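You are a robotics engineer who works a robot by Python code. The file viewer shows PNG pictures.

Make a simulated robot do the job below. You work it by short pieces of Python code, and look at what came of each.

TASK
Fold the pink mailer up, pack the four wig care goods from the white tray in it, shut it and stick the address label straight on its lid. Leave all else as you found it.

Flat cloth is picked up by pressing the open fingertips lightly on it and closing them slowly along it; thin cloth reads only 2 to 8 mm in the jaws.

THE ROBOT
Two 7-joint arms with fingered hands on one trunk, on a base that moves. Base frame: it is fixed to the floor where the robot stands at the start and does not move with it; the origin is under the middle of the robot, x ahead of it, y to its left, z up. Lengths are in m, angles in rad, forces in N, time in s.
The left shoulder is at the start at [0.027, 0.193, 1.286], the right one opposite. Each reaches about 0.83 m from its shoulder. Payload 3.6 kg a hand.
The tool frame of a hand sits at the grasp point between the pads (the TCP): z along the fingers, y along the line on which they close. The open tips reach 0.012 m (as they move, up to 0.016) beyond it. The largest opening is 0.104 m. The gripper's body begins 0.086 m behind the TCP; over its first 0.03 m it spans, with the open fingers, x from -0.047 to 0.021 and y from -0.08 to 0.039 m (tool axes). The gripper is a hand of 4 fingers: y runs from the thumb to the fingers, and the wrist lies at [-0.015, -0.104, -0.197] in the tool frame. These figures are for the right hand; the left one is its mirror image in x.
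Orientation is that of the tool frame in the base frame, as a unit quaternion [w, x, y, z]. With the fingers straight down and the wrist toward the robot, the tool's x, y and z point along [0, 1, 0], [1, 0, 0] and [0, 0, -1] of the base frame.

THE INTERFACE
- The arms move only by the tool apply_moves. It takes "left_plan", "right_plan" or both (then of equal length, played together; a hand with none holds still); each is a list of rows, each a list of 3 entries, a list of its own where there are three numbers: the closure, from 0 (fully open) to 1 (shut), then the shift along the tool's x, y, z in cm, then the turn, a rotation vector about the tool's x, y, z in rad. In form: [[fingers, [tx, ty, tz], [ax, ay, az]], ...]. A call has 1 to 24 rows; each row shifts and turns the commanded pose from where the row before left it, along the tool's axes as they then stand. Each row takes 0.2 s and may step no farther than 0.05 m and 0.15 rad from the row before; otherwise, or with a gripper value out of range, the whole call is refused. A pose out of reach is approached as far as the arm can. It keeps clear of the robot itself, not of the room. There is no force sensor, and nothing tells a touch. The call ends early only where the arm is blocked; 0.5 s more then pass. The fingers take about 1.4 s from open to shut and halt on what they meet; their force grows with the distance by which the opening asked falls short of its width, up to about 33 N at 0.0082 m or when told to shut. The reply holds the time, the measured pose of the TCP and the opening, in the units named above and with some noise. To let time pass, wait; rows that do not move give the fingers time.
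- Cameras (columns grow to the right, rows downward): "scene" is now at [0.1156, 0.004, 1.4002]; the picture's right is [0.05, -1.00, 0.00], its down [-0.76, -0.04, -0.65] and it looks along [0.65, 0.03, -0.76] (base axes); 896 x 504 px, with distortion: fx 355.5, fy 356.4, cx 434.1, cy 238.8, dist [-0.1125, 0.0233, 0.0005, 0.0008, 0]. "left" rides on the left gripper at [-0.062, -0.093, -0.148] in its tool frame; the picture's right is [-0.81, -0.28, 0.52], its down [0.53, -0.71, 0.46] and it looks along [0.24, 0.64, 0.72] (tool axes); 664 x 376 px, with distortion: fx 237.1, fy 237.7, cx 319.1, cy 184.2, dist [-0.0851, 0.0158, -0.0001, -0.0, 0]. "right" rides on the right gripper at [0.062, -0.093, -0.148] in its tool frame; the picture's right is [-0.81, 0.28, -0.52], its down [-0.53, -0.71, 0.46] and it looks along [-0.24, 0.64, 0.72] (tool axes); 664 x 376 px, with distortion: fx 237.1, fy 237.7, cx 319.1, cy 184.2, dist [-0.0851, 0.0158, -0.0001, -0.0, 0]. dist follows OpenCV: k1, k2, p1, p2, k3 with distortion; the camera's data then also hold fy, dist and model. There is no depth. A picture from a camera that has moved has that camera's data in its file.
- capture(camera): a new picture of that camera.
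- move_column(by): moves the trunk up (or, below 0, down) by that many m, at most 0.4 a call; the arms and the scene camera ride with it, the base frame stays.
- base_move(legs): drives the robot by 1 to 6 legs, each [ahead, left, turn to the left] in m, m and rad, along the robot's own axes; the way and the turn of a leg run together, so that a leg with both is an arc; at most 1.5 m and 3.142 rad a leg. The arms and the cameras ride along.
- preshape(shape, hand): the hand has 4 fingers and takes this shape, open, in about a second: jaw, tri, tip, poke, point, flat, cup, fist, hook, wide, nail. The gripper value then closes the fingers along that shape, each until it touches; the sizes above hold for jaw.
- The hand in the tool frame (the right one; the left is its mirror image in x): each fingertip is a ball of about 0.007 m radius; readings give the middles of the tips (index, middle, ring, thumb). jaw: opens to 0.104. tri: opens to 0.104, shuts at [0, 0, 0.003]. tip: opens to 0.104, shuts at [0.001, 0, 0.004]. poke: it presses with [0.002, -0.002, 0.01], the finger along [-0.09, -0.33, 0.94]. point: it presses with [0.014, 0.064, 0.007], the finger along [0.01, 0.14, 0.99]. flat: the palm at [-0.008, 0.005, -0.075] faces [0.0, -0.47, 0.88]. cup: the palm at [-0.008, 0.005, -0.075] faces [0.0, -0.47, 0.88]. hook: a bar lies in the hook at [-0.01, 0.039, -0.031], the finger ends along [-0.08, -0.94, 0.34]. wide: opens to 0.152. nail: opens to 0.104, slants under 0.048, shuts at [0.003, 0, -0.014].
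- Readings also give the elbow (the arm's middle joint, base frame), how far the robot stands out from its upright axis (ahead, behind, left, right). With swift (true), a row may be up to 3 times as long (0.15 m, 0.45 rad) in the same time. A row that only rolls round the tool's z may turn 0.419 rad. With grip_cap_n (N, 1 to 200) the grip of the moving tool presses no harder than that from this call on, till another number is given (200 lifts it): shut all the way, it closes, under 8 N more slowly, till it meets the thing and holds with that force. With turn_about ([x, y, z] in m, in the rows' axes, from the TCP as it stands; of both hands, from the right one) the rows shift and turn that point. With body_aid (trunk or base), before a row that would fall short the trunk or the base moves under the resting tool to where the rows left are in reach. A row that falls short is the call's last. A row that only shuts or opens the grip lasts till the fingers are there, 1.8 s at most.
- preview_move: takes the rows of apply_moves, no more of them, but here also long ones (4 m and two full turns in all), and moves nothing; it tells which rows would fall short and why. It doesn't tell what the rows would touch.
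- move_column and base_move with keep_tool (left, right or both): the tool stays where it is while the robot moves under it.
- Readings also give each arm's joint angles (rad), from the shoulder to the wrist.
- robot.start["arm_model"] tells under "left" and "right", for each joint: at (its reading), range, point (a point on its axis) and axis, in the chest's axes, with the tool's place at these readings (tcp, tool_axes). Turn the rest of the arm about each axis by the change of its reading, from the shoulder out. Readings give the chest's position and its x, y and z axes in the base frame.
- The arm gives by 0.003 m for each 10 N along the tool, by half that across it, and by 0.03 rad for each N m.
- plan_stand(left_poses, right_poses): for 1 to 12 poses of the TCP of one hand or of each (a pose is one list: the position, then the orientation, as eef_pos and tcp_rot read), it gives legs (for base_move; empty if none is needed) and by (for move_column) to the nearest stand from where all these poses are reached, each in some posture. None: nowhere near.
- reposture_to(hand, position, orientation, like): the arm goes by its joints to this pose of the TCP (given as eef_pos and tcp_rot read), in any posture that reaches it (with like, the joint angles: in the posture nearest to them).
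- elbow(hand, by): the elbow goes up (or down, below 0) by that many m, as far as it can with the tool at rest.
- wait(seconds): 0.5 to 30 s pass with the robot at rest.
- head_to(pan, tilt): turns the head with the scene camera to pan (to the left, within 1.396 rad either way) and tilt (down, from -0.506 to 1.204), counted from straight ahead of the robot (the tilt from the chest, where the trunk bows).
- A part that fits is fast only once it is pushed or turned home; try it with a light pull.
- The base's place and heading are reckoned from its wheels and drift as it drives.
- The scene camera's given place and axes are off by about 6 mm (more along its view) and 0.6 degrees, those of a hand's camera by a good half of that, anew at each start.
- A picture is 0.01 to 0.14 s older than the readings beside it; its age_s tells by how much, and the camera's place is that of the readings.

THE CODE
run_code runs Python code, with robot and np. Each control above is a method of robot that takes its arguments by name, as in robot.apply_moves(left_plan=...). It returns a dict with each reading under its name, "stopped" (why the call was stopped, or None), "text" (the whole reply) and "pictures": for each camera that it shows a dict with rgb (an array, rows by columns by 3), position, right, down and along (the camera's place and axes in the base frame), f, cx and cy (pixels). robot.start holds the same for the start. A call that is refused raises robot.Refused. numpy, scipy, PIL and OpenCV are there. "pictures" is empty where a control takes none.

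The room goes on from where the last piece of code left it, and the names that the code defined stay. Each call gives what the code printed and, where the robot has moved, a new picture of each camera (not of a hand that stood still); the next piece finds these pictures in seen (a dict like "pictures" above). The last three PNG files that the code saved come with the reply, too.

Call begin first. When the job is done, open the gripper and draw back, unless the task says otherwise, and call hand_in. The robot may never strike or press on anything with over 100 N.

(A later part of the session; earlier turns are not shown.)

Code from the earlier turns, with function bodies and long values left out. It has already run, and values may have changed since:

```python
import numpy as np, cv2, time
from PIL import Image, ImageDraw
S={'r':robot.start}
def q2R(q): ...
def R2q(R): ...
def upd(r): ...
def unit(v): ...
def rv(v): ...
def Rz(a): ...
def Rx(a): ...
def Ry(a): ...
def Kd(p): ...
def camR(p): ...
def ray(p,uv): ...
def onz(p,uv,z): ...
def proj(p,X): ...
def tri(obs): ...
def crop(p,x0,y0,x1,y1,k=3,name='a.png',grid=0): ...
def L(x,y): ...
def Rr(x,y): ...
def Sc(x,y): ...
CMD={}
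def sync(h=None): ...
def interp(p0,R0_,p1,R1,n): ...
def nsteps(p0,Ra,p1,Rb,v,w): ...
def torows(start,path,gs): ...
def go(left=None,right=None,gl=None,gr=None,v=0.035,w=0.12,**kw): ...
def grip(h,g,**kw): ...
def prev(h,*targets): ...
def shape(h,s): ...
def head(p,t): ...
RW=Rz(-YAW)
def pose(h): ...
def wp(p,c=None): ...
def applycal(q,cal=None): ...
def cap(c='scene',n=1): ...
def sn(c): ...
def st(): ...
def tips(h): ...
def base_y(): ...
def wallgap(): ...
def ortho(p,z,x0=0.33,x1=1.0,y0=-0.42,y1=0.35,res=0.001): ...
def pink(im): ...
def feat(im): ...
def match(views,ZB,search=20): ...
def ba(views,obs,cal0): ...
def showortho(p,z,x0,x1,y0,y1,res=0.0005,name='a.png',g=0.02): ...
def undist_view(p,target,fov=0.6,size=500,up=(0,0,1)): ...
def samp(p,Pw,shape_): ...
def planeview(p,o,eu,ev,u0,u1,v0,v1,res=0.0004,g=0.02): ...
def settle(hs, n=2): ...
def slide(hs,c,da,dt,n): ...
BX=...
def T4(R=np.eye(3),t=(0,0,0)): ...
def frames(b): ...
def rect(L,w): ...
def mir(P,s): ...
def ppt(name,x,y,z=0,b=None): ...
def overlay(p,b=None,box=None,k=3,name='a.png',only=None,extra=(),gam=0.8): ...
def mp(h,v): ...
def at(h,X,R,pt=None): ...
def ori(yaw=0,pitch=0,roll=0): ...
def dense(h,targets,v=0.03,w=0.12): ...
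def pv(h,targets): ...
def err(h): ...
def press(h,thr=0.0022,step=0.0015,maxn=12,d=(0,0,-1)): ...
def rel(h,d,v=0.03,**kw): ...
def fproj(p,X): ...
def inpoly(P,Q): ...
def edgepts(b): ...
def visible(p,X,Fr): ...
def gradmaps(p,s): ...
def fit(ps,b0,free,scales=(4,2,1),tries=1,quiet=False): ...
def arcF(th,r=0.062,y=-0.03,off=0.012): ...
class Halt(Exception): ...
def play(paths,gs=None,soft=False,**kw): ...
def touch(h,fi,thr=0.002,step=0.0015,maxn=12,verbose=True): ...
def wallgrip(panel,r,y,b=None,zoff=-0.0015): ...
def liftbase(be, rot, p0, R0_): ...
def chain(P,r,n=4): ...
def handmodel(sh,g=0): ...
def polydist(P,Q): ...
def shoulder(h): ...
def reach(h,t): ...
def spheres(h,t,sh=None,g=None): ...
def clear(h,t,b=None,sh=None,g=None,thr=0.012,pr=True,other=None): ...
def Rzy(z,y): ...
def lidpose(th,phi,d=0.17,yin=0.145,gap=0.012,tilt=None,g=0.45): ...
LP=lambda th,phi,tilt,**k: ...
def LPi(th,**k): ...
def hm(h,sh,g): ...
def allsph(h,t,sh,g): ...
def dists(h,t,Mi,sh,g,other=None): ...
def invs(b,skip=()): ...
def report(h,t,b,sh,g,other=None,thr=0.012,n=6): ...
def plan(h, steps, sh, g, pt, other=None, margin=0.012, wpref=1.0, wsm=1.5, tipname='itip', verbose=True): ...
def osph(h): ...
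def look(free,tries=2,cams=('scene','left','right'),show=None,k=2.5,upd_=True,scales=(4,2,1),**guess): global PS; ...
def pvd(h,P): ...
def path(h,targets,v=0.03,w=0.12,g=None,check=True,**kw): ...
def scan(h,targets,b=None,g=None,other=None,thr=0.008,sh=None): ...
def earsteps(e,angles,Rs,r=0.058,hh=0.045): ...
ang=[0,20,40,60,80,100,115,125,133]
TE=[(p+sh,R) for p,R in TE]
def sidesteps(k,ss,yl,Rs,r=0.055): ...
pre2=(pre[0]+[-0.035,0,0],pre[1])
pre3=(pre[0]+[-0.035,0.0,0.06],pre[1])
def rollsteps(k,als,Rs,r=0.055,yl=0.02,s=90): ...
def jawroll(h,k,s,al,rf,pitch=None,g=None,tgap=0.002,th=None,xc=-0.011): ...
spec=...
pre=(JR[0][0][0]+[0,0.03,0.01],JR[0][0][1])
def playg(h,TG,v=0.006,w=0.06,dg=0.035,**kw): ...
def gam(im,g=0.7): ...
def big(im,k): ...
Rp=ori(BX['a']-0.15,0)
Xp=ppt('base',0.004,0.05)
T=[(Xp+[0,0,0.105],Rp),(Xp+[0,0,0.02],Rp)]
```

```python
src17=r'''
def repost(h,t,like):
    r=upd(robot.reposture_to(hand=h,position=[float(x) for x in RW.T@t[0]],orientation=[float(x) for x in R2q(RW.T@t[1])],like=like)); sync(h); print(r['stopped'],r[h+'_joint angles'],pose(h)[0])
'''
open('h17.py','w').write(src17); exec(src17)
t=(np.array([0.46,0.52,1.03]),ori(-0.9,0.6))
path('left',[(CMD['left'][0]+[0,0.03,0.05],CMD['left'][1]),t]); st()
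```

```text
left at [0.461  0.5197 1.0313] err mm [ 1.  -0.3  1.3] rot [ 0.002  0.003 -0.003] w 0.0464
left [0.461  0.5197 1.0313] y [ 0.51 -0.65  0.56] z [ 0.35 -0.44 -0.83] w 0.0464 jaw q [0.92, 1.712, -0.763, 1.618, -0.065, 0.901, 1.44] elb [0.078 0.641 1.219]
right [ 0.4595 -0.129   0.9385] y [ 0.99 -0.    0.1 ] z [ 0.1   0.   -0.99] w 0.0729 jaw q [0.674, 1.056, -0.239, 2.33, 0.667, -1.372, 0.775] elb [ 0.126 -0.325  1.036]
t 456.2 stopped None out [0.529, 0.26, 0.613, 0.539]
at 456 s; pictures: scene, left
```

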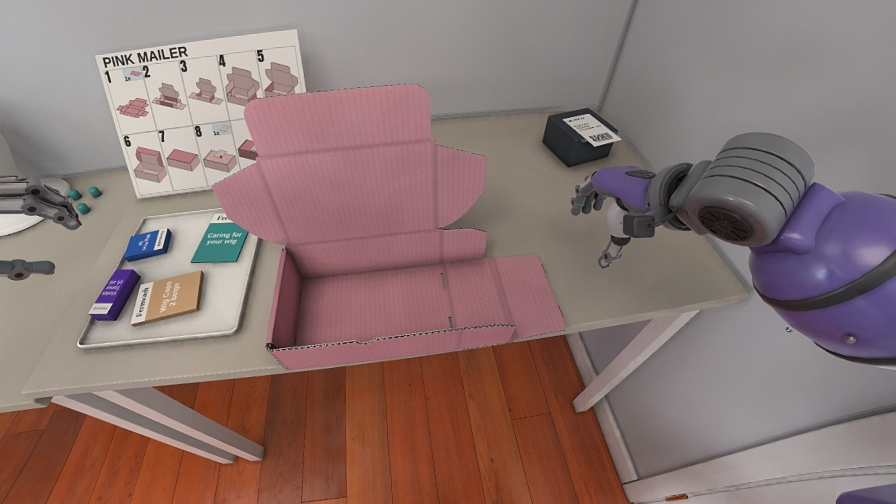

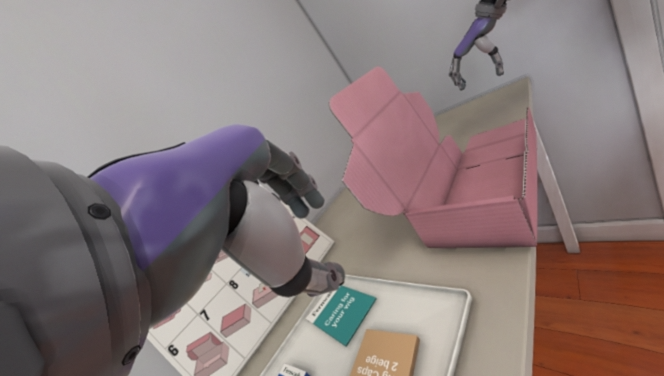

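```python
repost('left',(np.array([0.52,0.55,1.03]),ori(0,0.2)),[0.7,0.8,-0.3,2.0,0.5,-1.4,0.3]); st()
T=[(np.array([0.46,0.36,0.95]),ori(-0.3,0.05)),(Xp+[0,0,0.105],Rp),(Xp+[0,0,0.02],Rp)]
scan('left',T,g=0.3); pvd('left',dense('left',T))
```

```text
None [0.696, 1.124, 0.168, 1.932, 1.03, -1.274, 0.272] [0.5196 0.5505 1.0285]
left [0.5196 0.5505 1.0285] y [0.98 0.   0.2 ] z [ 0.2   0.   -0.98] w 0.0464 jaw q [0.696, 1.124, 0.168, 1.932, 1.03, -1.274, 0.272] elb [0.124 0.615 1.069]
right [ 0.4596 -0.129   0.9386] y [ 0.99 -0.    0.1 ] z [ 0.1   0.   -0.99] w 0.0729 jaw q [0.677, 1.056, -0.237, 2.334, 0.668, -1.374, 0.775] elb [ 0.127 -0.325  1.035]
t 459.5 stopped None out [0.576, 0.26, 0.547, 0.539]
scan left n 30 reach 0.30..0.38 {'base': (8, 'itip', 29)}
at 459 s; pictures: scene, left
```

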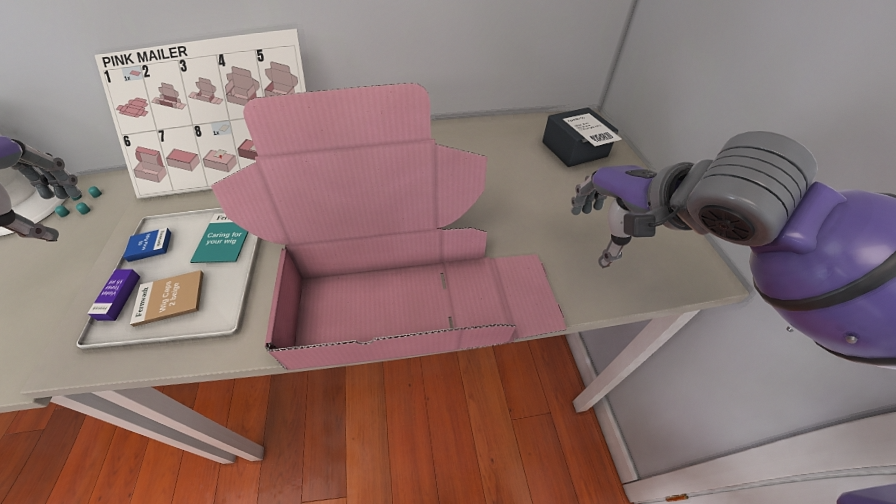

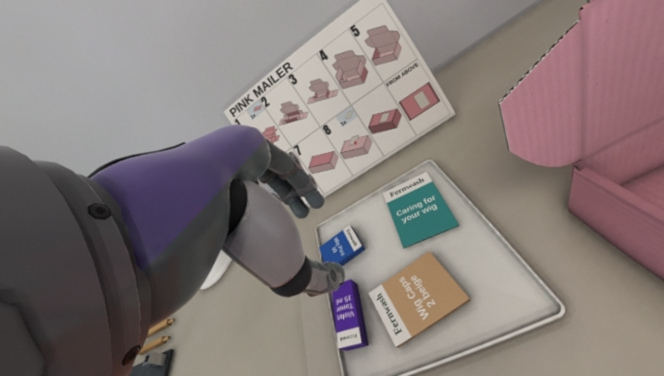

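```python
TRAY=[cap('left',3),cap('scene',3)]
path('left',T[:2],g=0.3); settle(['left'],2); path('left',T[2:]); press('left',thr=0.005)
shape('right','poke')
look(['x','y','a','B','F'],tries=1,scales=(2,1))
ang=[0,20,40,60,80,100,115,125,133]
TE=plan('right',earsteps('eFR',ang,[ori(np.interp(a,[0,130],[1.0,1.3]),np.interp(a,[0,130],[0.25,0.45])) for a in ang]),'poke',0,'poke',osph('left'))
pre=(TE[0][0]+[-0.012,0,0],TE[0][1]); pre2=(pre[0]+[0.0,-0.045,0.0],pre[1]); pre3=(pre[0]+[0.06,-0.06,0.02],pre[1])
scan('right',[pre3,pre2,pre]); pvd('right',dense('right',[pre3,pre2,pre]+TE))
```

```text
left at [0.4668 0.2391 0.9085] err mm [-0.6 -2.5  2.5] rot [-0.005  0.008 -0.005] w 0.0721
left at [0.4669 0.2442 0.8214] err mm [-0.5  2.6  0.4] rot [0.004 0.    0.002] w 0.0721
left at [0.4677 0.2443 0.815 ] err mm [0.4 2.7 3. ] rot [ 0.002 -0.006  0.004] w 0.0717
left at [0.468  0.2442 0.815 ] err mm [0.7 2.6 4.5] rot [ 0.002 -0.011  0.004] w 0.0717
left at [0.4667 0.2437 0.8141] err mm [-0.6  2.1  5.1] rot [ 0.    -0.012  0.004] w 0.0711
left press cmd [0.4674 0.2416 0.809 ] err [-0.6  2.1  5.1] tips z [0.8102 0.811  0.8146 0.8106] n 8
fit {'x': 0.4615, 'y': 0.1887, 'a': -0.0087, 'B': 85.3, 'F': 84.6} score 51.35
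[0.363 0.002 0.847] z [ 0.45  0.3  -0.84] y [0.36 0.8  0.48] reach 0.30 itip-eFR:0 i-eFR:3 m-eFR:5 mtip-eFR:10
[0.384 0.001 0.849] z [ 0.44  0.35 -0.83] y [0.31 0.81 0.51] reach 0.33 itip-eFR:0 i-eFR:2 m-eFR:7
[0.404 0.008 0.85 ] z [ 0.41  0.44 -0.8 ] y [0.26 0.79 0.56] reach 0.36 itip-eFR:0 i-eFR:2 m-eFR:10
[0.42  0.02  0.851] z [ 0.35  0.52 -0.78] y [0.23 0.75 0.61] reach 0.39 itip-eFR:-0 i-eFR:2
[0.431 0.038 0.852] z [ 0.27  0.58 -0.76] y [0.23 0.73 0.64] reach 0.41 itip-eFR:-0 i-eFR:2
[0.435 0.058 0.852] z [ 0.19  0.62 -0.76] y [0.24 0.73 0.64] reach 0.42 itip-eFR:-0 i-eFR:3
[0.434 0.073 0.852] z [ 0.11  0.62 -0.78] y [0.26 0.74 0.63] reach 0.42 itip-eFR:0 i-eFR:3
[0.43  0.083 0.852] z [ 0.06  0.61 -0.79] y [0.27 0.75 0.6 ] reach 0.43 itip-eFR:0 i-eFR:3
[0.427 0.09  0.851] z [ 0.03  0.59 -0.8 ] y [0.28 0.77 0.58] reach 0.42 itip-eFR:0 i-eFR:3 ttip-eFR:11
scan right n 20 reach 0.29..0.34 {}
at 470 s; pictures: scene, right, left
```

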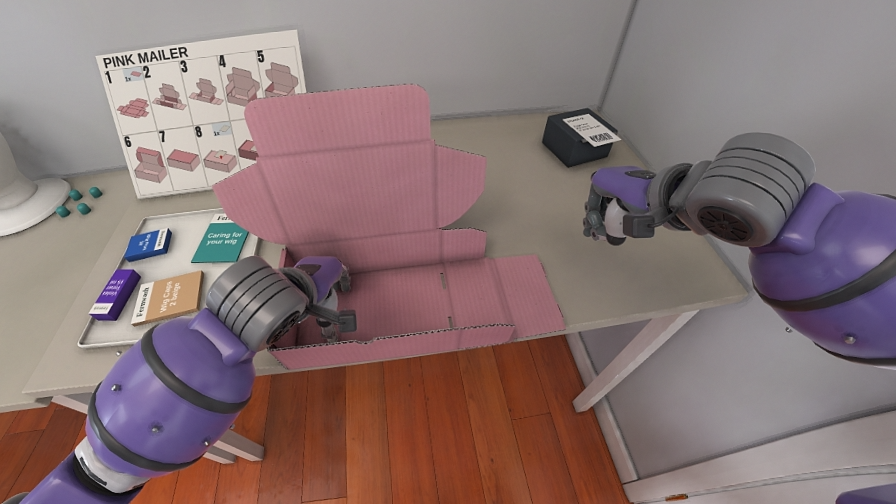

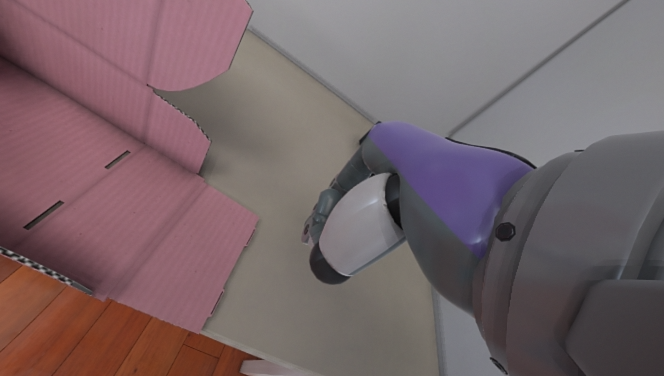

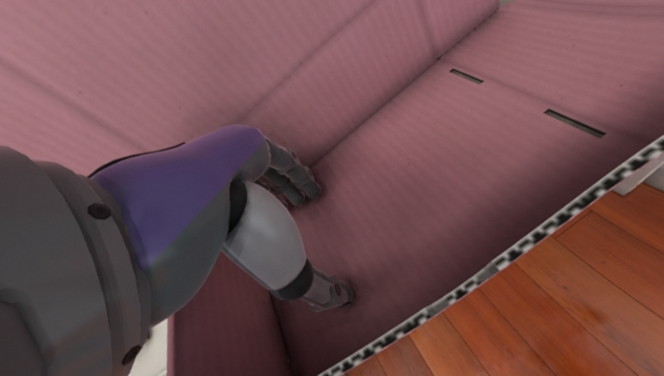

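```python
path('right',[pre3,pre2,pre],chunk=3); settle(['right'],2); path('right',TE[:8],v=0.008)
b=look(['x','y','a','F','eFR'],upd_=False,eFR=120,tries=2,scales=(2,1))
path('right',TE[8:],v=0.008); path('right',TE[7:2:-1],v=0.012)
rel('right',[0.0,-0.06,0.03])
look(['x','y','a','F','eFR','B'],eFR=84,tries=1,scales=(2,1),show=0); st()
```

```text
right at [0.3519 0.0051 0.8445] err mm [ 0.6  3.3 -2.6] rot [-0.001  0.001 -0.008] w 0.0
wallgap 0.038
right at [0.43   0.0823 0.8526] err mm [-0.4 -0.6  0.9] rot [-0.004 -0.004  0.001] w 0.0
fit {'x': 0.4619, 'y': 0.1888, 'a': -0.0184, 'F': 86.9, 'eFR': 121.3} score 53.84
right at [0.4266 0.0896 0.8527] err mm [-0.1 -0.6  1.2] rot [-0.001 -0.006  0.003] w 0.0
right at [0.4188 0.0181 0.8514] err mm [-1.2 -2.4  0.2] rot [0.    0.003 0.008] w 0.0
right at [ 0.4202 -0.038   0.881 ] err mm [ 0.3  1.6 -0.2] rot [-0.001  0.001  0.007] w 0.0
fit {'x': 0.4636, 'y': 0.1889, 'a': -0.0154, 'F': 85.5, 'eFR': 87.0, 'B': 84.7} score 60.91
a.png box (186, 57, 591, 394) k 2.5
left [0.4694 0.2435 0.815 ] y [ 0.99 -0.16  0.01] z [ 0.01 -0.   -1.  ] w 0.0714 jaw q [0.794, 0.571, -0.696, 2.084, 0.265, -1.401, 0.7] elb [0.178 0.481 0.94 ]
right [ 0.4202 -0.038   0.881 ] y [0.23 0.76 0.61] z [ 0.35  0.52 -0.78] w 0.0 poke q [0.342, 1.045, -0.234, 1.925, 2.274, -0.705, -1.611] elb [ 0.075 -0.321  1.025]
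t 486.9 stopped None out [0.541, 0.26, 0.42, 0.536]
at 487 s; pictures: scene, right, a.png
```

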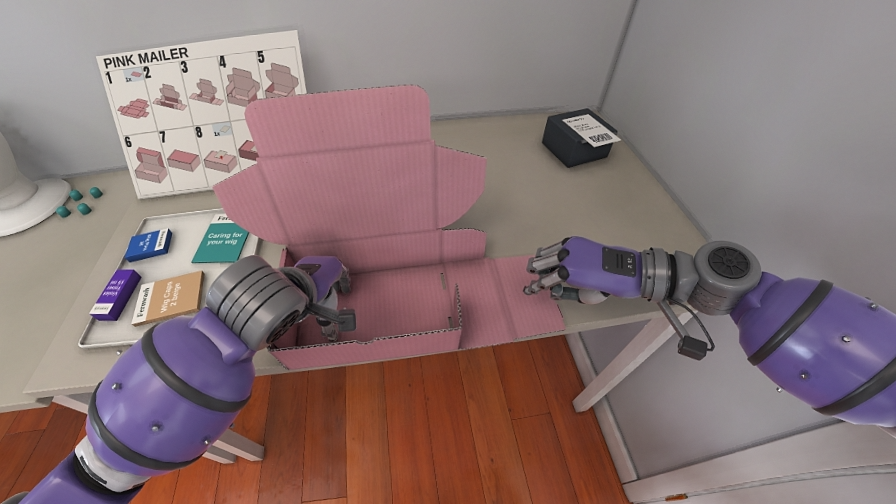

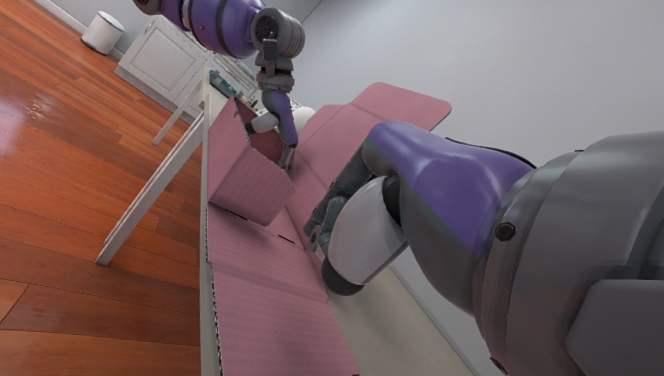

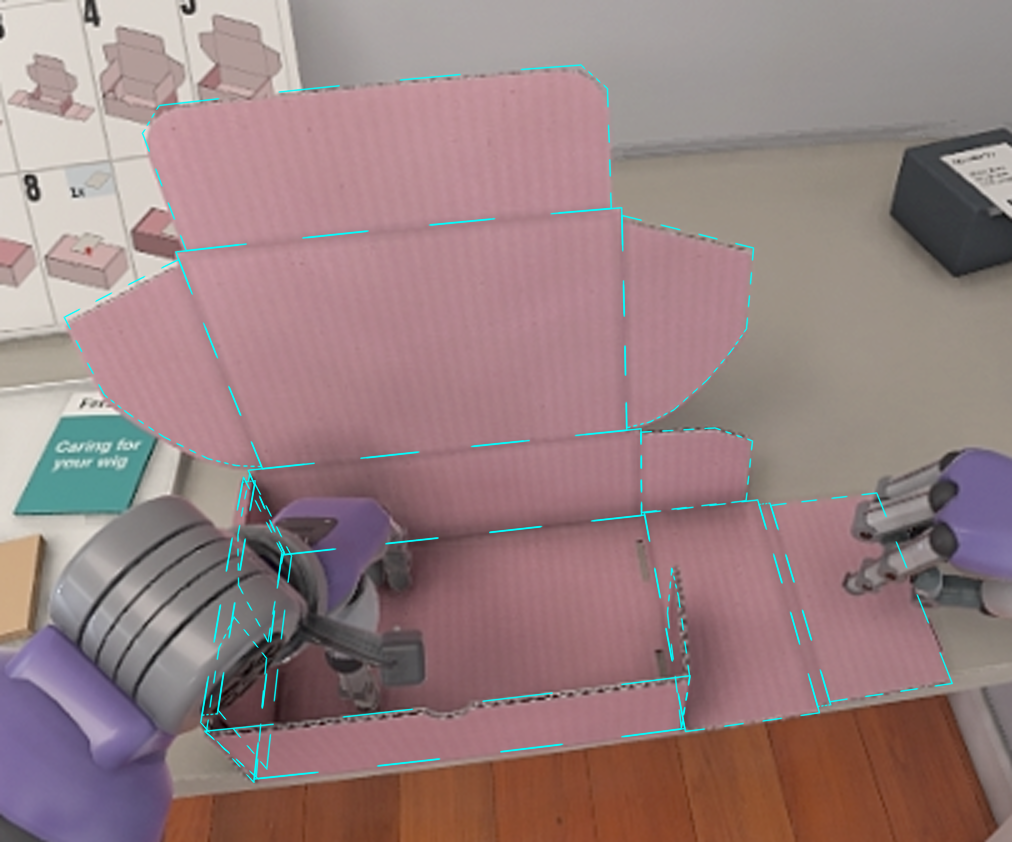

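```python
BX.update(x=0.4625)
TE=plan('right',earsteps('eBR',ang,[ori(np.interp(a,[0,130],[1.6,1.25]),np.interp(a,[0,130],[0.7,0.6])) for a in ang],r=0.06,hh=0.045),'poke',0,'poke',osph('left'),verbose=False)
pre=(TE[0][0]+[0.010,0,0],TE[0][1]); pre2=(pre[0]+[0.0,-0.045,0.003],pre[1]); pre3=(pre2[0]+[-0.04,-0.01,0.01],pre2[1])
w=scan('right',[pre3,pre2,pre]); assert pvd('right',dense('right',[pre3,pre2,pre]+TE))
print(report('right',TE[-1],dict(BX,eBR=133),'poke',0,osph('left')))
path('right',[pre3,pre2],chunk=4); path('right',[pre],v=0.015); path('right',TE[:8],v=0.008)
b=look(['x','y','a','B','eBR'],upd_=False,eBR=120,tries=2,scales=(2,1),show=0); st()
```

```text
scan right n 15 reach 0.41..0.59 {'eBR': (8, 'ttip', 14)}
reach 0.47 itip-eBR:-0 i-eBR:4 m-eBR:6 r-eBR:6 t-eFR:12
right at [ 0.5616 -0.0483  0.8488] err mm [-2.2 -0.1 -0.2] rot [-0.001  0.003  0.005] w 0.0
right at [ 0.5613 -0.0039  0.8478] err mm [-2.5 -0.6  1.8] rot [-0.003  0.001  0.004] w 0.0
right at [0.4877 0.0828 0.8522] err mm [-1.4 -0.7  0.6] rot [0.005 0.    0.005] w 0.0
fit {'x': 0.4634, 'y': 0.1896, 'a': -0.0103, 'B': 84.2, 'eBR': 117.7} score 50.66
a.png box (184, 55, 591, 394) k 2.5
left [0.4694 0.2434 0.8149] y [ 0.99 -0.16  0.01] z [ 0.01 -0.   -1.  ] w 0.0714 jaw q [0.798, 0.571, -0.696, 2.087, 0.265, -1.407, 0.7] elb [0.177 0.482 0.938]
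right [0.4877 0.0828 0.8522] y [0.18 0.74 0.65] z [ 0.13  0.64 -0.76] w 0.0 poke q [0.878, 0.646, -0.62, 1.531, 2.058, -0.913, -1.398] elb [ 0.192 -0.231  0.961]
t 495.5 stopped None out [0.541, 0.26, 0.42, 0.445]
at 495 s; pictures: scene, right, a.png
```

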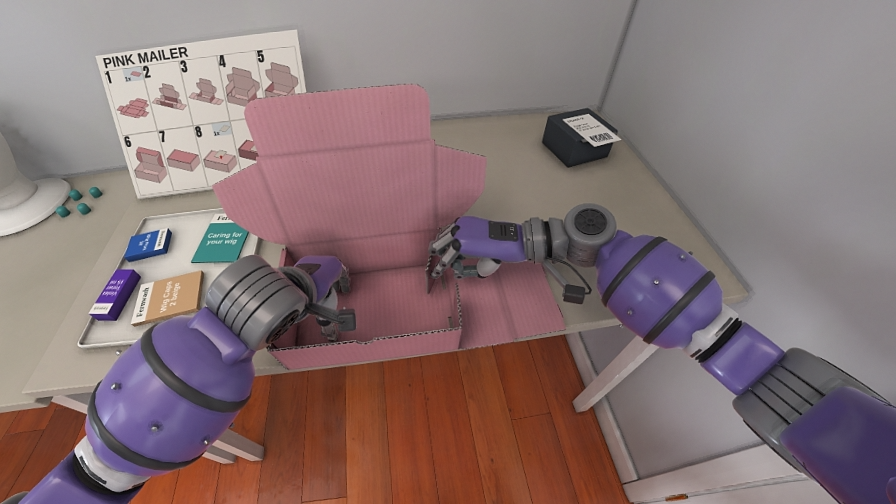

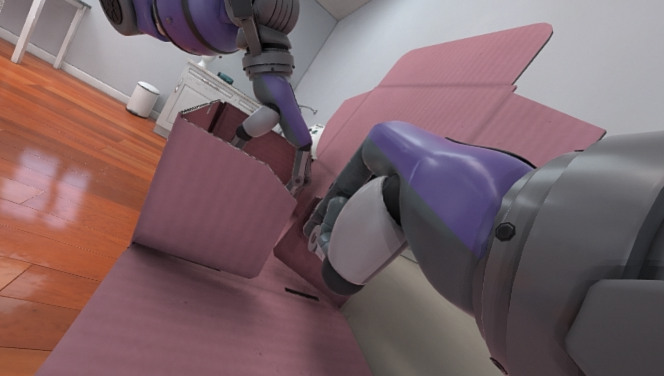

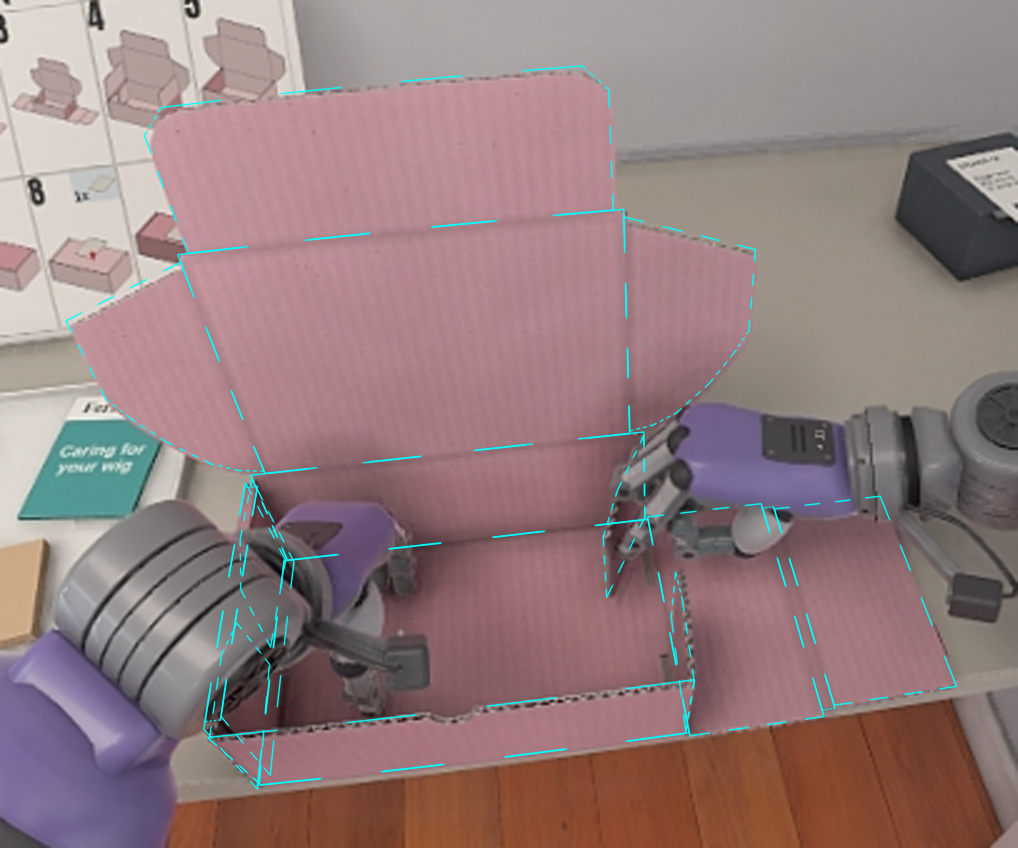

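```python
path('right',[TE[8]],v=0.006); path('right',TE[7:2:-1],v=0.012)
rel('right',[0.0,-0.06,0.04])
look(['x','y','a','F','eFR','B','eBR'],eBR=84,tries=1,scales=(2,1))
E=ppt('iR',0.045,0.075+0.016); print(E, ppt('iR',0.06,-0.075))
Rr_=ori(0.3,0.0)
T=[at('right',E+[0,-0.01,0.06],Rr_),at('right',E+[0,0,0.012],Rr_)]
scan('right',T); path('right',T); touch('right',0,thr=0.0015,step=0.001,maxn=7)
c=pose('left')[0].copy(); c[2]=0
rel('right',[-0.006,0,0],v=0.003,quiet=True)
slide(['left','right'],c,-0.075,(0,0),8)
rel('right',[0.006,0.0,0.06],v=0.015)
look(['x','y','a'],a=-0.06,x=0.459,tries=3,show=0); print(ppt('iR',0.06,-0.075))
```

```text
right at [0.4938 0.089  0.8521] err mm [ 0.7 -1.9  0.8] rot [ 0.002 -0.007  0.003] w 0.0
right at [0.496  0.0189 0.8493] err mm [-1.1  0.4 -1.1] rot [-0.002 -0.006  0.005] w 0.0
right at [ 0.497  -0.041   0.8907] err mm [-0.1  0.6  0.3] rot [-0.005 -0.007  0.004] w 0.0
fit {'x': 0.4621, 'y': 0.189, 'a': -0.0086, 'F': 86.5, 'eFR': 87.4, 'B': 84.1, 'eBR': 84.0} score 62.97
[ 0.5508 -0.0715  0.801 ] [ 0.3847 -0.0851  0.801 ]
scan right n 17 reach 0.41..0.51 {'table': (6, 'itip', 16)}
right at [ 0.5444 -0.0739  0.8181] err mm [-2.1  0.5  0. ] rot [0.    0.    0.008] w 0.0
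right touch [(0.8127, -1.6), (0.8131, -0.2), (0.8122, -0.1), (0.8106, -0.7), (0.8117, 1.4), (0.8081, -1.2), (0.8082, -0.1)] cmd [ 0.5465 -0.0744  0.8111]
left at [0.4686 0.2432 0.8148] err mm [1.4 1.5 5.8] rot [-0.004 -0.005  0.005] w 0.0725
right at [ 0.5182 -0.0783  0.8124] err mm [1.8 0.5 1.3] rot [ 0.001 -0.007  0.005] w 0.0
right at [ 0.5224 -0.0788  0.8704] err mm [-0.1  0.1 -0.7] rot [ 0.001 -0.004  0.005] w 0.0
fit {'x': 0.4582, 'y': 0.1899, 'a': -0.0543} score 50.55
a.png box (188, 59, 592, 394) k 2.5
[ 0.3684 -0.0803  0.801 ]
at 512 s; pictures: scene, right, left, a.png
```

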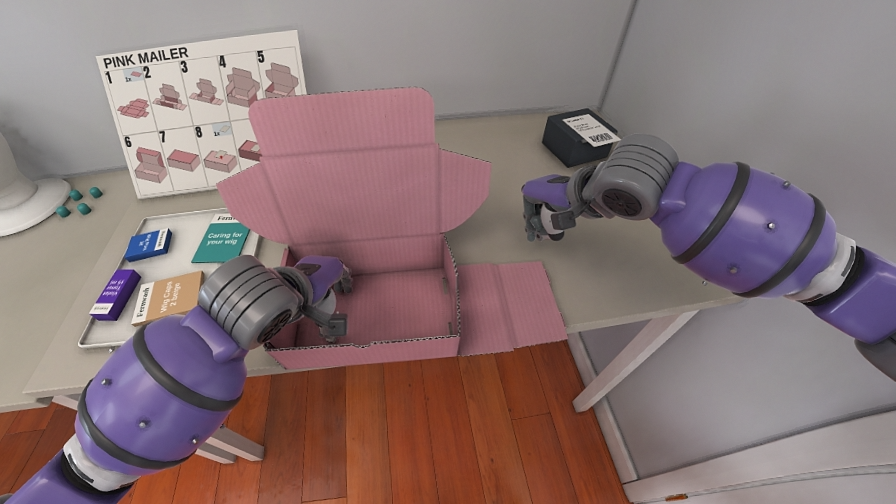

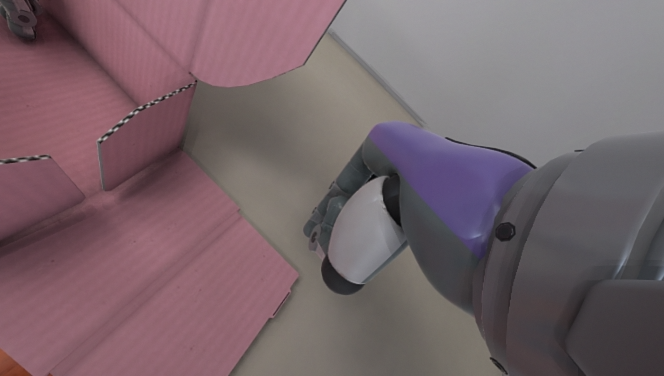

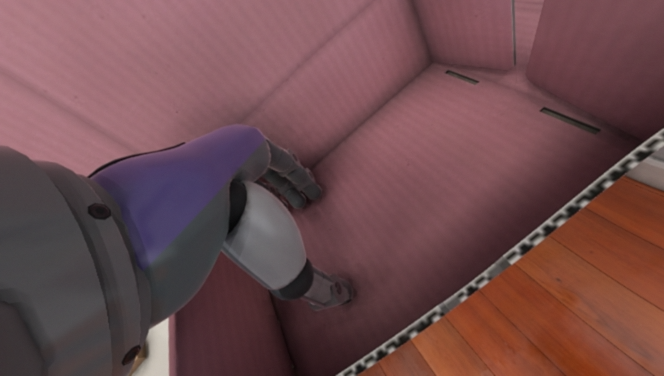

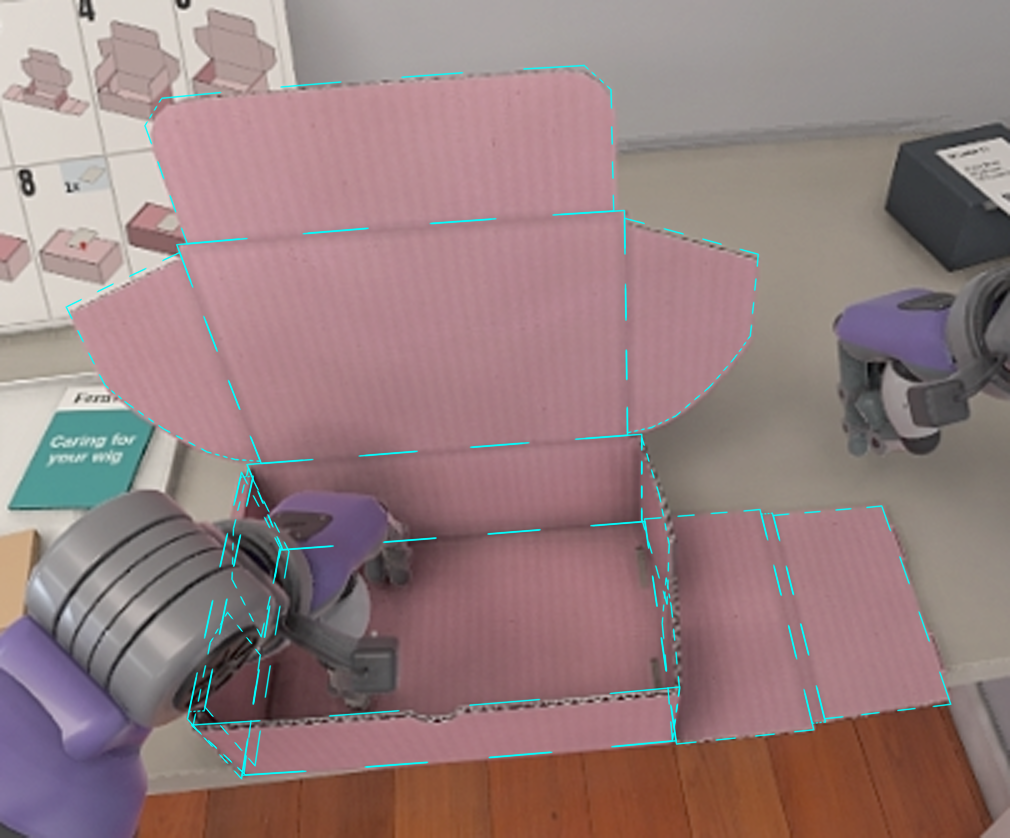

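```python
path('right',[(np.array([0.50,-0.10,0.92]),ori(0.4,0.4))]); shape('right','point')
ss=[0,4,10,20,35,50,65,78,88]; yl=[0.067,0.067,0.06,0.052,0.045,0.04,0.035,0.03,0.03]
Rs=[ori(np.interp(s,[0,20,88],[0.3,0.4,1.0]),np.interp(s,[0,20,88],[1.15,1.1,0.75])) for s in ss]
TS=plan('right',sidesteps('R',ss,yl,Rs),'point',0,'point',osph('left'),margin=0.008,verbose=False)
pre=(TS[0][0]+[0,0,-0.012],TS[0][1]); pre2=(pre[0]+[-0.035,0,0],pre[1]); pre3=(pre[0]+[-0.035,0.0,0.06],pre[1])
via=(np.array([0.43,-0.12,0.87]),ori(0.5,0.7))
scan('right',[via,pre3,pre2,pre]); assert pvd('right',dense('right',[via,pre3,pre2,pre]+TS))
path('right',[via,pre3,pre2],chunk=5); path('right',[pre],v=0.01); print(tips('right')[0])
path('right',TS[:6],v=0.01,w=0.08,chunk=24)
b=look(['x','y','a','sR','iR'],sR=46,iR=10,rR=2,tries=3,show=0,upd_=False); st()
```

```text
right at [ 0.5001 -0.1014  0.921 ] err mm [ 0.1 -1.4  1. ] rot [ 0.002 -0.003  0.003] w 0.0
wallgap 0.036
scan right n 22 reach 0.33..0.58 {'table': (3, 'itip', 21), 'iR': (7, 'itip', 21)}
right at [ 0.3383 -0.0905  0.7151] err mm [-1.1  0.5 -1.7] rot [ 0.004 -0.006  0.   ] w 0.0
right at [ 0.3747 -0.0904  0.7178] err mm [0.3 0.6 1. ] rot [ 0.003 -0.007  0.001] w 0.0
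[ 0.3794 -0.0749  0.7767]
right at [ 0.394  -0.0593  0.8509] err mm [ 1.  -1.8 -0.4] rot [ 0.006 -0.002 -0.003] w 0.0
fit {'x': 0.4571, 'y': 0.1907, 'a': -0.0589, 'sR': 44.4, 'iR': 14.4} score 58.57
a.png box (187, 59, 571, 395) k 2.5
left [0.4683 0.2422 0.8136] y [ 0.97 -0.24  0.01] z [ 0.01 -0.   -1.  ] w 0.0728 jaw q [0.805, 0.599, -0.698, 2.089, 0.321, -1.363, 0.639] elb [0.181 0.488 0.945]
right [ 0.394  -0.0593  0.8509] y [0.35 0.24 0.9 ] z [ 0.69  0.59 -0.43] w 0.0 point q [-0.052, 0.653, -0.033, 1.822, -0.215, 0.721, 0.792] elb [-0.032 -0.242  0.957]
t 523.9 stopped None out [0.541, 0.26, 0.428, 0.462]
at 524 s; pictures: scene, right, a.png
```

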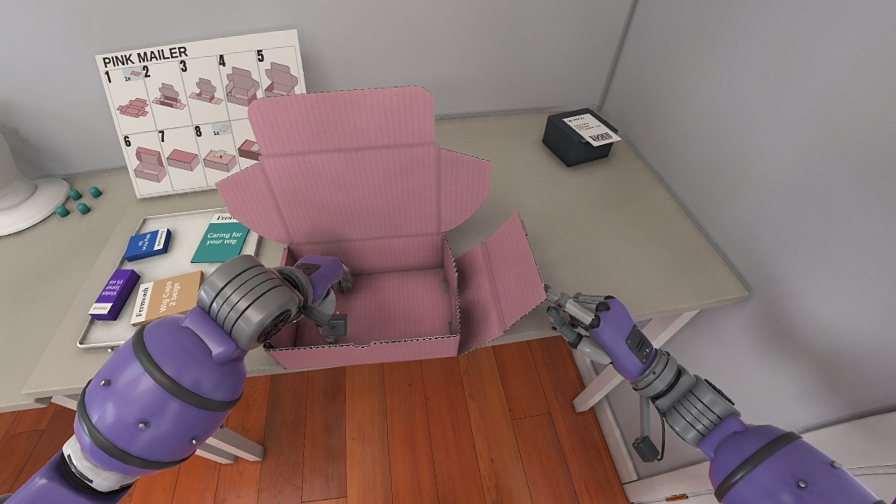

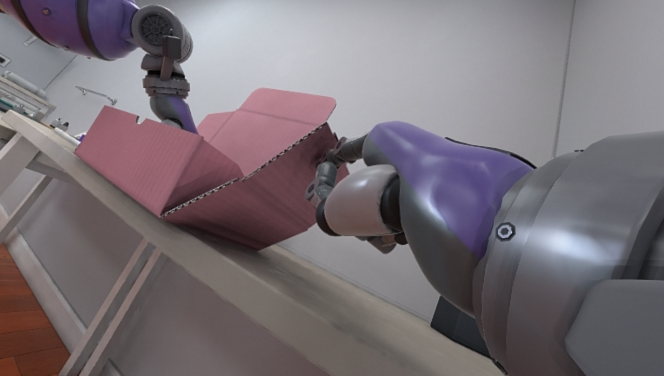

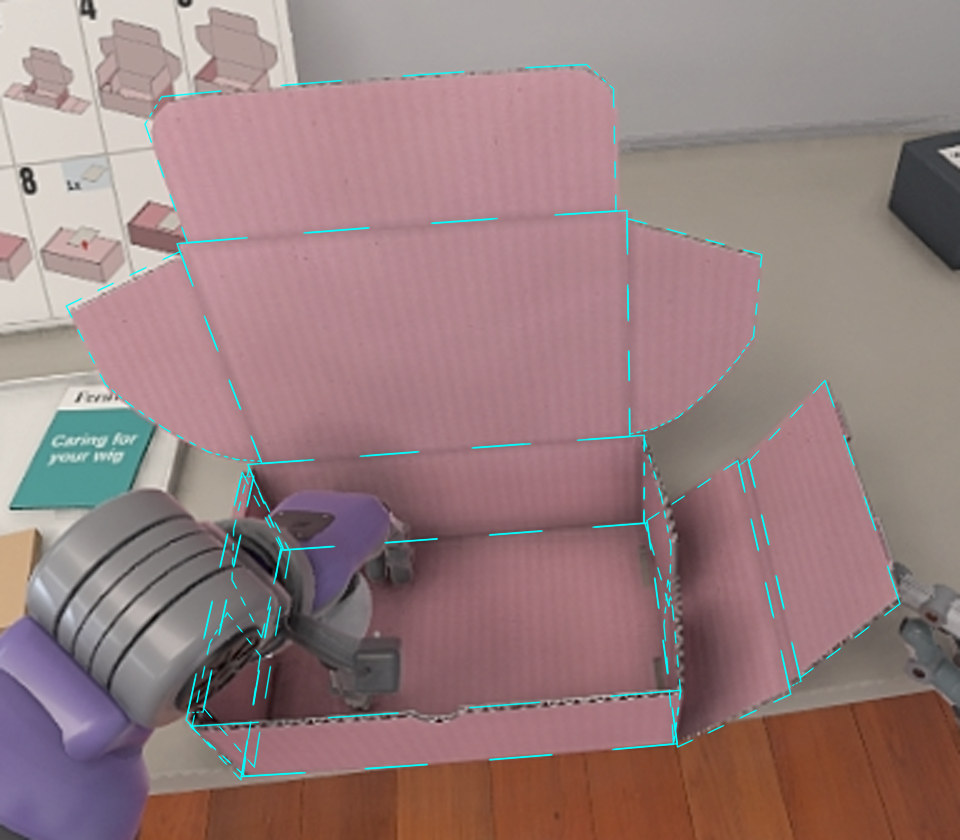

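```python
BX.update(x=0.4578,y=0.1903,a=-0.056)
als=[15,30,45,60,75,90,105]
Rs=[ori(np.interp(a,[15,105],[1.05,1.3]),np.interp(a,[15,105],[0.75,0.35])) for a in als]
TR=plan('right',rollsteps('R',als,Rs),'point',0,'point',osph('left'),margin=0.008,verbose=False)
path('right',TS[6:]+TR,v=0.008,w=0.08,chunk=12)
b=look(['x','y','a','sR','iR','B'],sR=89,iR=30,rR=68,tries=2,show=0,upd_=False,scales=(2,1))
path('right',TR[-2::-1]+TS[-1:-3:-1],v=0.012,chunk=12)
path('right',[(np.array([0.47,-0.07,0.94]),ori(1.35,0.5))],chunk=3); shape('right','jaw')
b=look(['x','y','a','sR','iR','rR','B','F'],sR=61,iR=10,rR=45,tries=2); st()
```

```text
right at [0.4317 0.0653 0.8695] err mm [ 0.4 -0.6  0.1] rot [ 0.003 -0.005  0.001] w 0.0
fit {'x': 0.4568, 'y': 0.1889, 'a': -0.056, 'sR': 90.3, 'iR': 28.8, 'B': 84.2} score 53.52
a.png box (188, 59, 517, 395) k 2.5
right at [ 0.4055 -0.0088  0.894 ] err mm [-0.1 -0.8 -0.4] rot [ 0.005 -0.002 -0.   ] w 0.096
right at [ 0.47   -0.0716  0.9427] err mm [ 0.  -1.6  2.7] rot [0.004 0.001 0.002] w 0.096
fit {'x': 0.4614, 'y': 0.1903, 'a': -0.0589, 'sR': 62.5, 'iR': 8.7, 'rR': 48.1, 'B': 85.2, 'F': 83.3} score 61.12
left [0.4683 0.2423 0.8135] y [ 0.97 -0.24  0.01] z [ 0.01 -0.   -1.  ] w 0.0727 jaw q [0.805, 0.599, -0.698, 2.089, 0.321, -1.361, 0.639] elb [0.181 0.488 0.945]
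right [ 0.469  -0.0704  0.9411] y [0.19 0.85 0.48] z [ 0.1   0.47 -0.88] w 0.0961 jaw q [1.155, 1.18, -0.838, 1.67, -0.764, 0.998, 1.768] elb [ 0.17  -0.335  1.094]
t 537.4 stopped None out [0.541, 0.26, 0.428, 0.543]
at 538 s; pictures: scene, right, a.png
```

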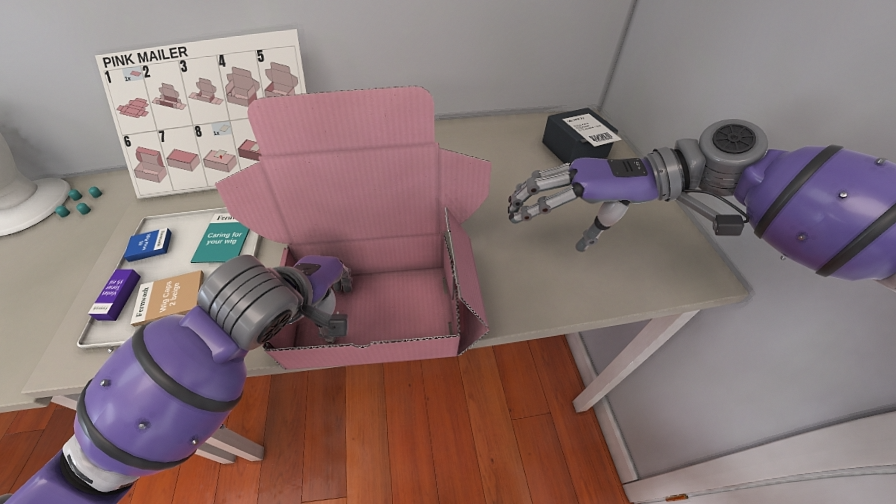

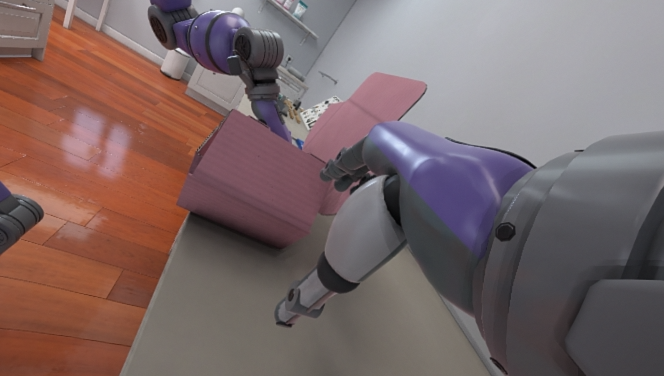

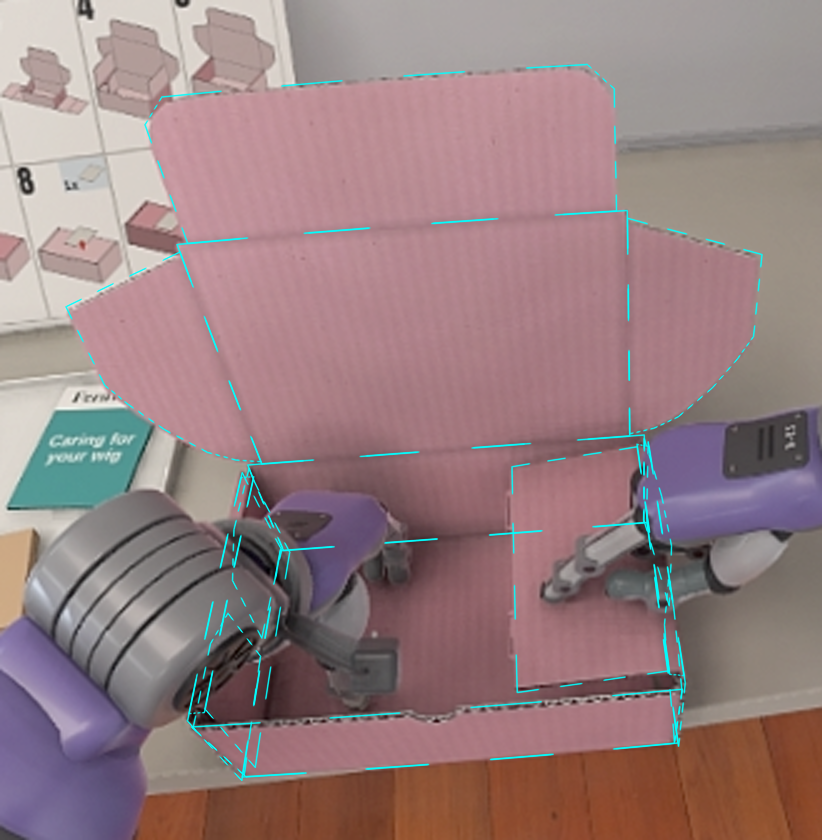

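```python
BX.update(x=0.4585,y=0.190,a=-0.057)
JR=[jawroll('right','R',s,al,rf,p,g) for s,al,rf,p,g in spec]
for (t,g,b),sp in list(zip(JR,spec))[::2]: print(sp[:2],t[0].round(3),round(g,2),report('right',t,dict(b,eFR=90,eBR=90),'jaw',g,osph('left'),thr=0.012,n=8))
pre=(JR[0][0][0]+[0,-0.03,0.01],JR[0][0][1]); scan('right',[pre],g=0.1); assert pvd('right',dense('right',[pre]+[j[0] for j in JR]))
path('right',[pre],g=0.1); settle(['right'],3)
playg('right',[(t,g) for t,g,b in JR[:9]],grip_cap_n=15)
playg('right',[(t,g) for t,g,b in JR[9:]],v=0.004)
print(S['r']['right_width'],tips('right')); p1=cap('left',2)
Image.fromarray(big(p1['rgb'][0:250,364:664],3)).save('a.png')
```

```text
(55, 50) [ 0.436 -0.018  0.902] 0.1 reach 0.46 itip-iR:-1 mtip-iR:-1 rtip-iR:2
(75, 58) [0.439 0.036 0.907] 0.1 reach 0.44 itip-iR:-2 mtip-iR:-2 rtip-iR:2
(90, 80) [0.441 0.081 0.888] 0.15 reach 0.42 itip-iR:-1 mtip-iR:-1 rtip-iR:3
(90, 120) [0.442 0.09  0.862] 0.39 reach 0.41 itip-iR:-1 mtip-iR:-0 ttip-sR:2 t-sR:3 rtip-iR:3 t-rR:3 ttip-eFR:5 t-eFR:6
(90, 150) [0.441 0.082 0.842] 0.57 reach 0.41 itip-iR:0 mtip-iR:1 t-sR:1 t-rR:2 ttip-sR:2 rtip-iR:3 t-eFR:4 ttip-eFR:5
(90, 178) [0.441 0.07  0.831] 0.8 reach 0.42 itip-iR:2 mtip-iR:2 rtip-iR:2 ttip-sR:2 ttip-eFR:5 t-sR:5 t-rR:7 i-iR:7
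scan right n 4 reach 0.45..0.47 {}
right at [ 0.4355 -0.049   0.9132] err mm [-0.1 -0.6  1.6] rot [ 0.004 -0.003 -0.001] w 0.0918
right at [0.441  0.0815 0.8419] err mm [-0.3 -0.7 -0.5] rot [-0.    -0.004  0.002] w 0.0427
right at [0.4405 0.0724 0.8316] err mm [-0.2  2.   1.1] rot [0.    0.    0.002] w 0.0288
0.0288 [[0.4353 0.0951 0.8286]
 [0.453  0.0949 0.8283]
 [0.4698 0.0931 0.8314]
 [0.439  0.0592 0.8302]]
at 550 s; pictures: scene, right, a.png
```

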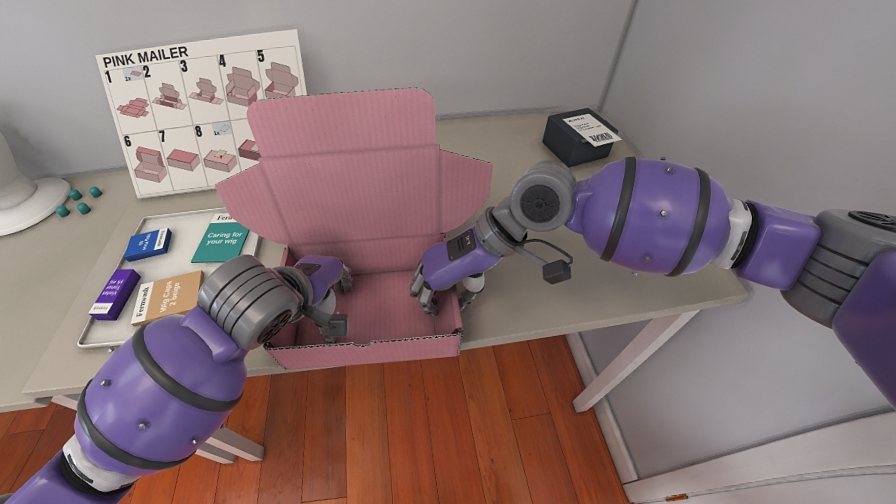

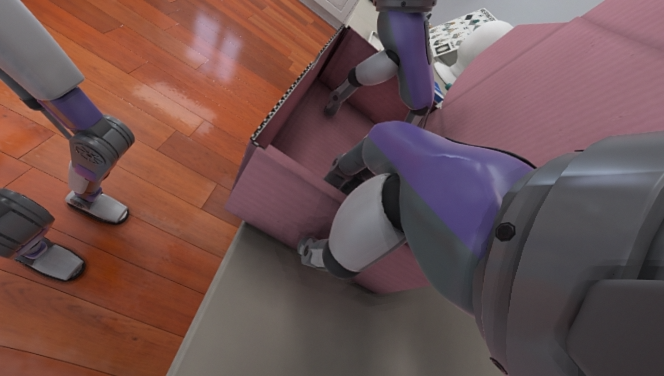

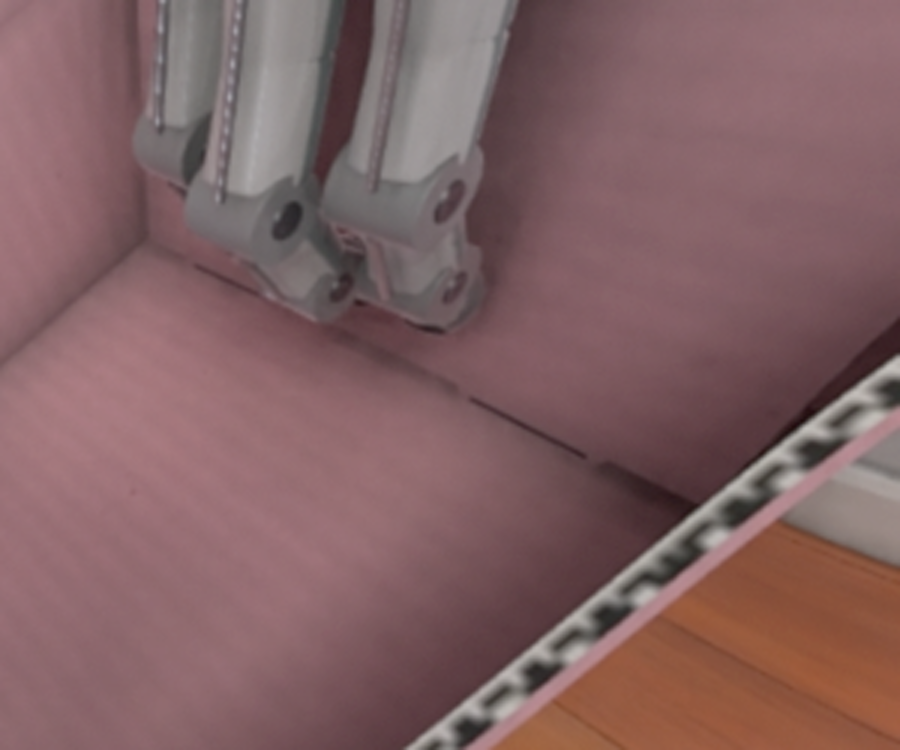

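```python
t=(CMD['right'][0]+[0,-0.003,-0.002],CMD['right'][1])
play({'right':[t,t,t,t]},{'right':[0.86,0.92,1,1]}); grip('right',1,grip_cap_n=33); upd(robot.wait(seconds=0.7))
print(S['r']['right_width'],tips('right')); p2=cap('left',2)
grip('right',0.72); upd(robot.wait(seconds=1)); p3=cap('left',2)
Image.fromarray(np.hstack([big(p['rgb'][0:250,364:664],3) for p in(p2,p3)])).save('a.png')
```

```text
right at [0.4383 0.0706 0.8315] err mm [-2.3  3.2  3. ] rot [ 0.01  -0.004  0.006] w 0.0266
right at [0.4394 0.0704 0.8306] err mm [-1.2  3.   2.1] rot [ 0.008 -0.001  0.004] w 0.0261
0.0176 [[0.4351 0.0804 0.8258]
 [0.4519 0.0798 0.8265]
 [0.4678 0.0802 0.8296]
 [0.439  0.0617 0.8301]]
right at [0.4405 0.0665 0.8281] err mm [-0.2 -0.9 -0.4] rot [-0.002  0.     0.004] w 0.028
at 556 s; pictures: scene, right, a.png
```

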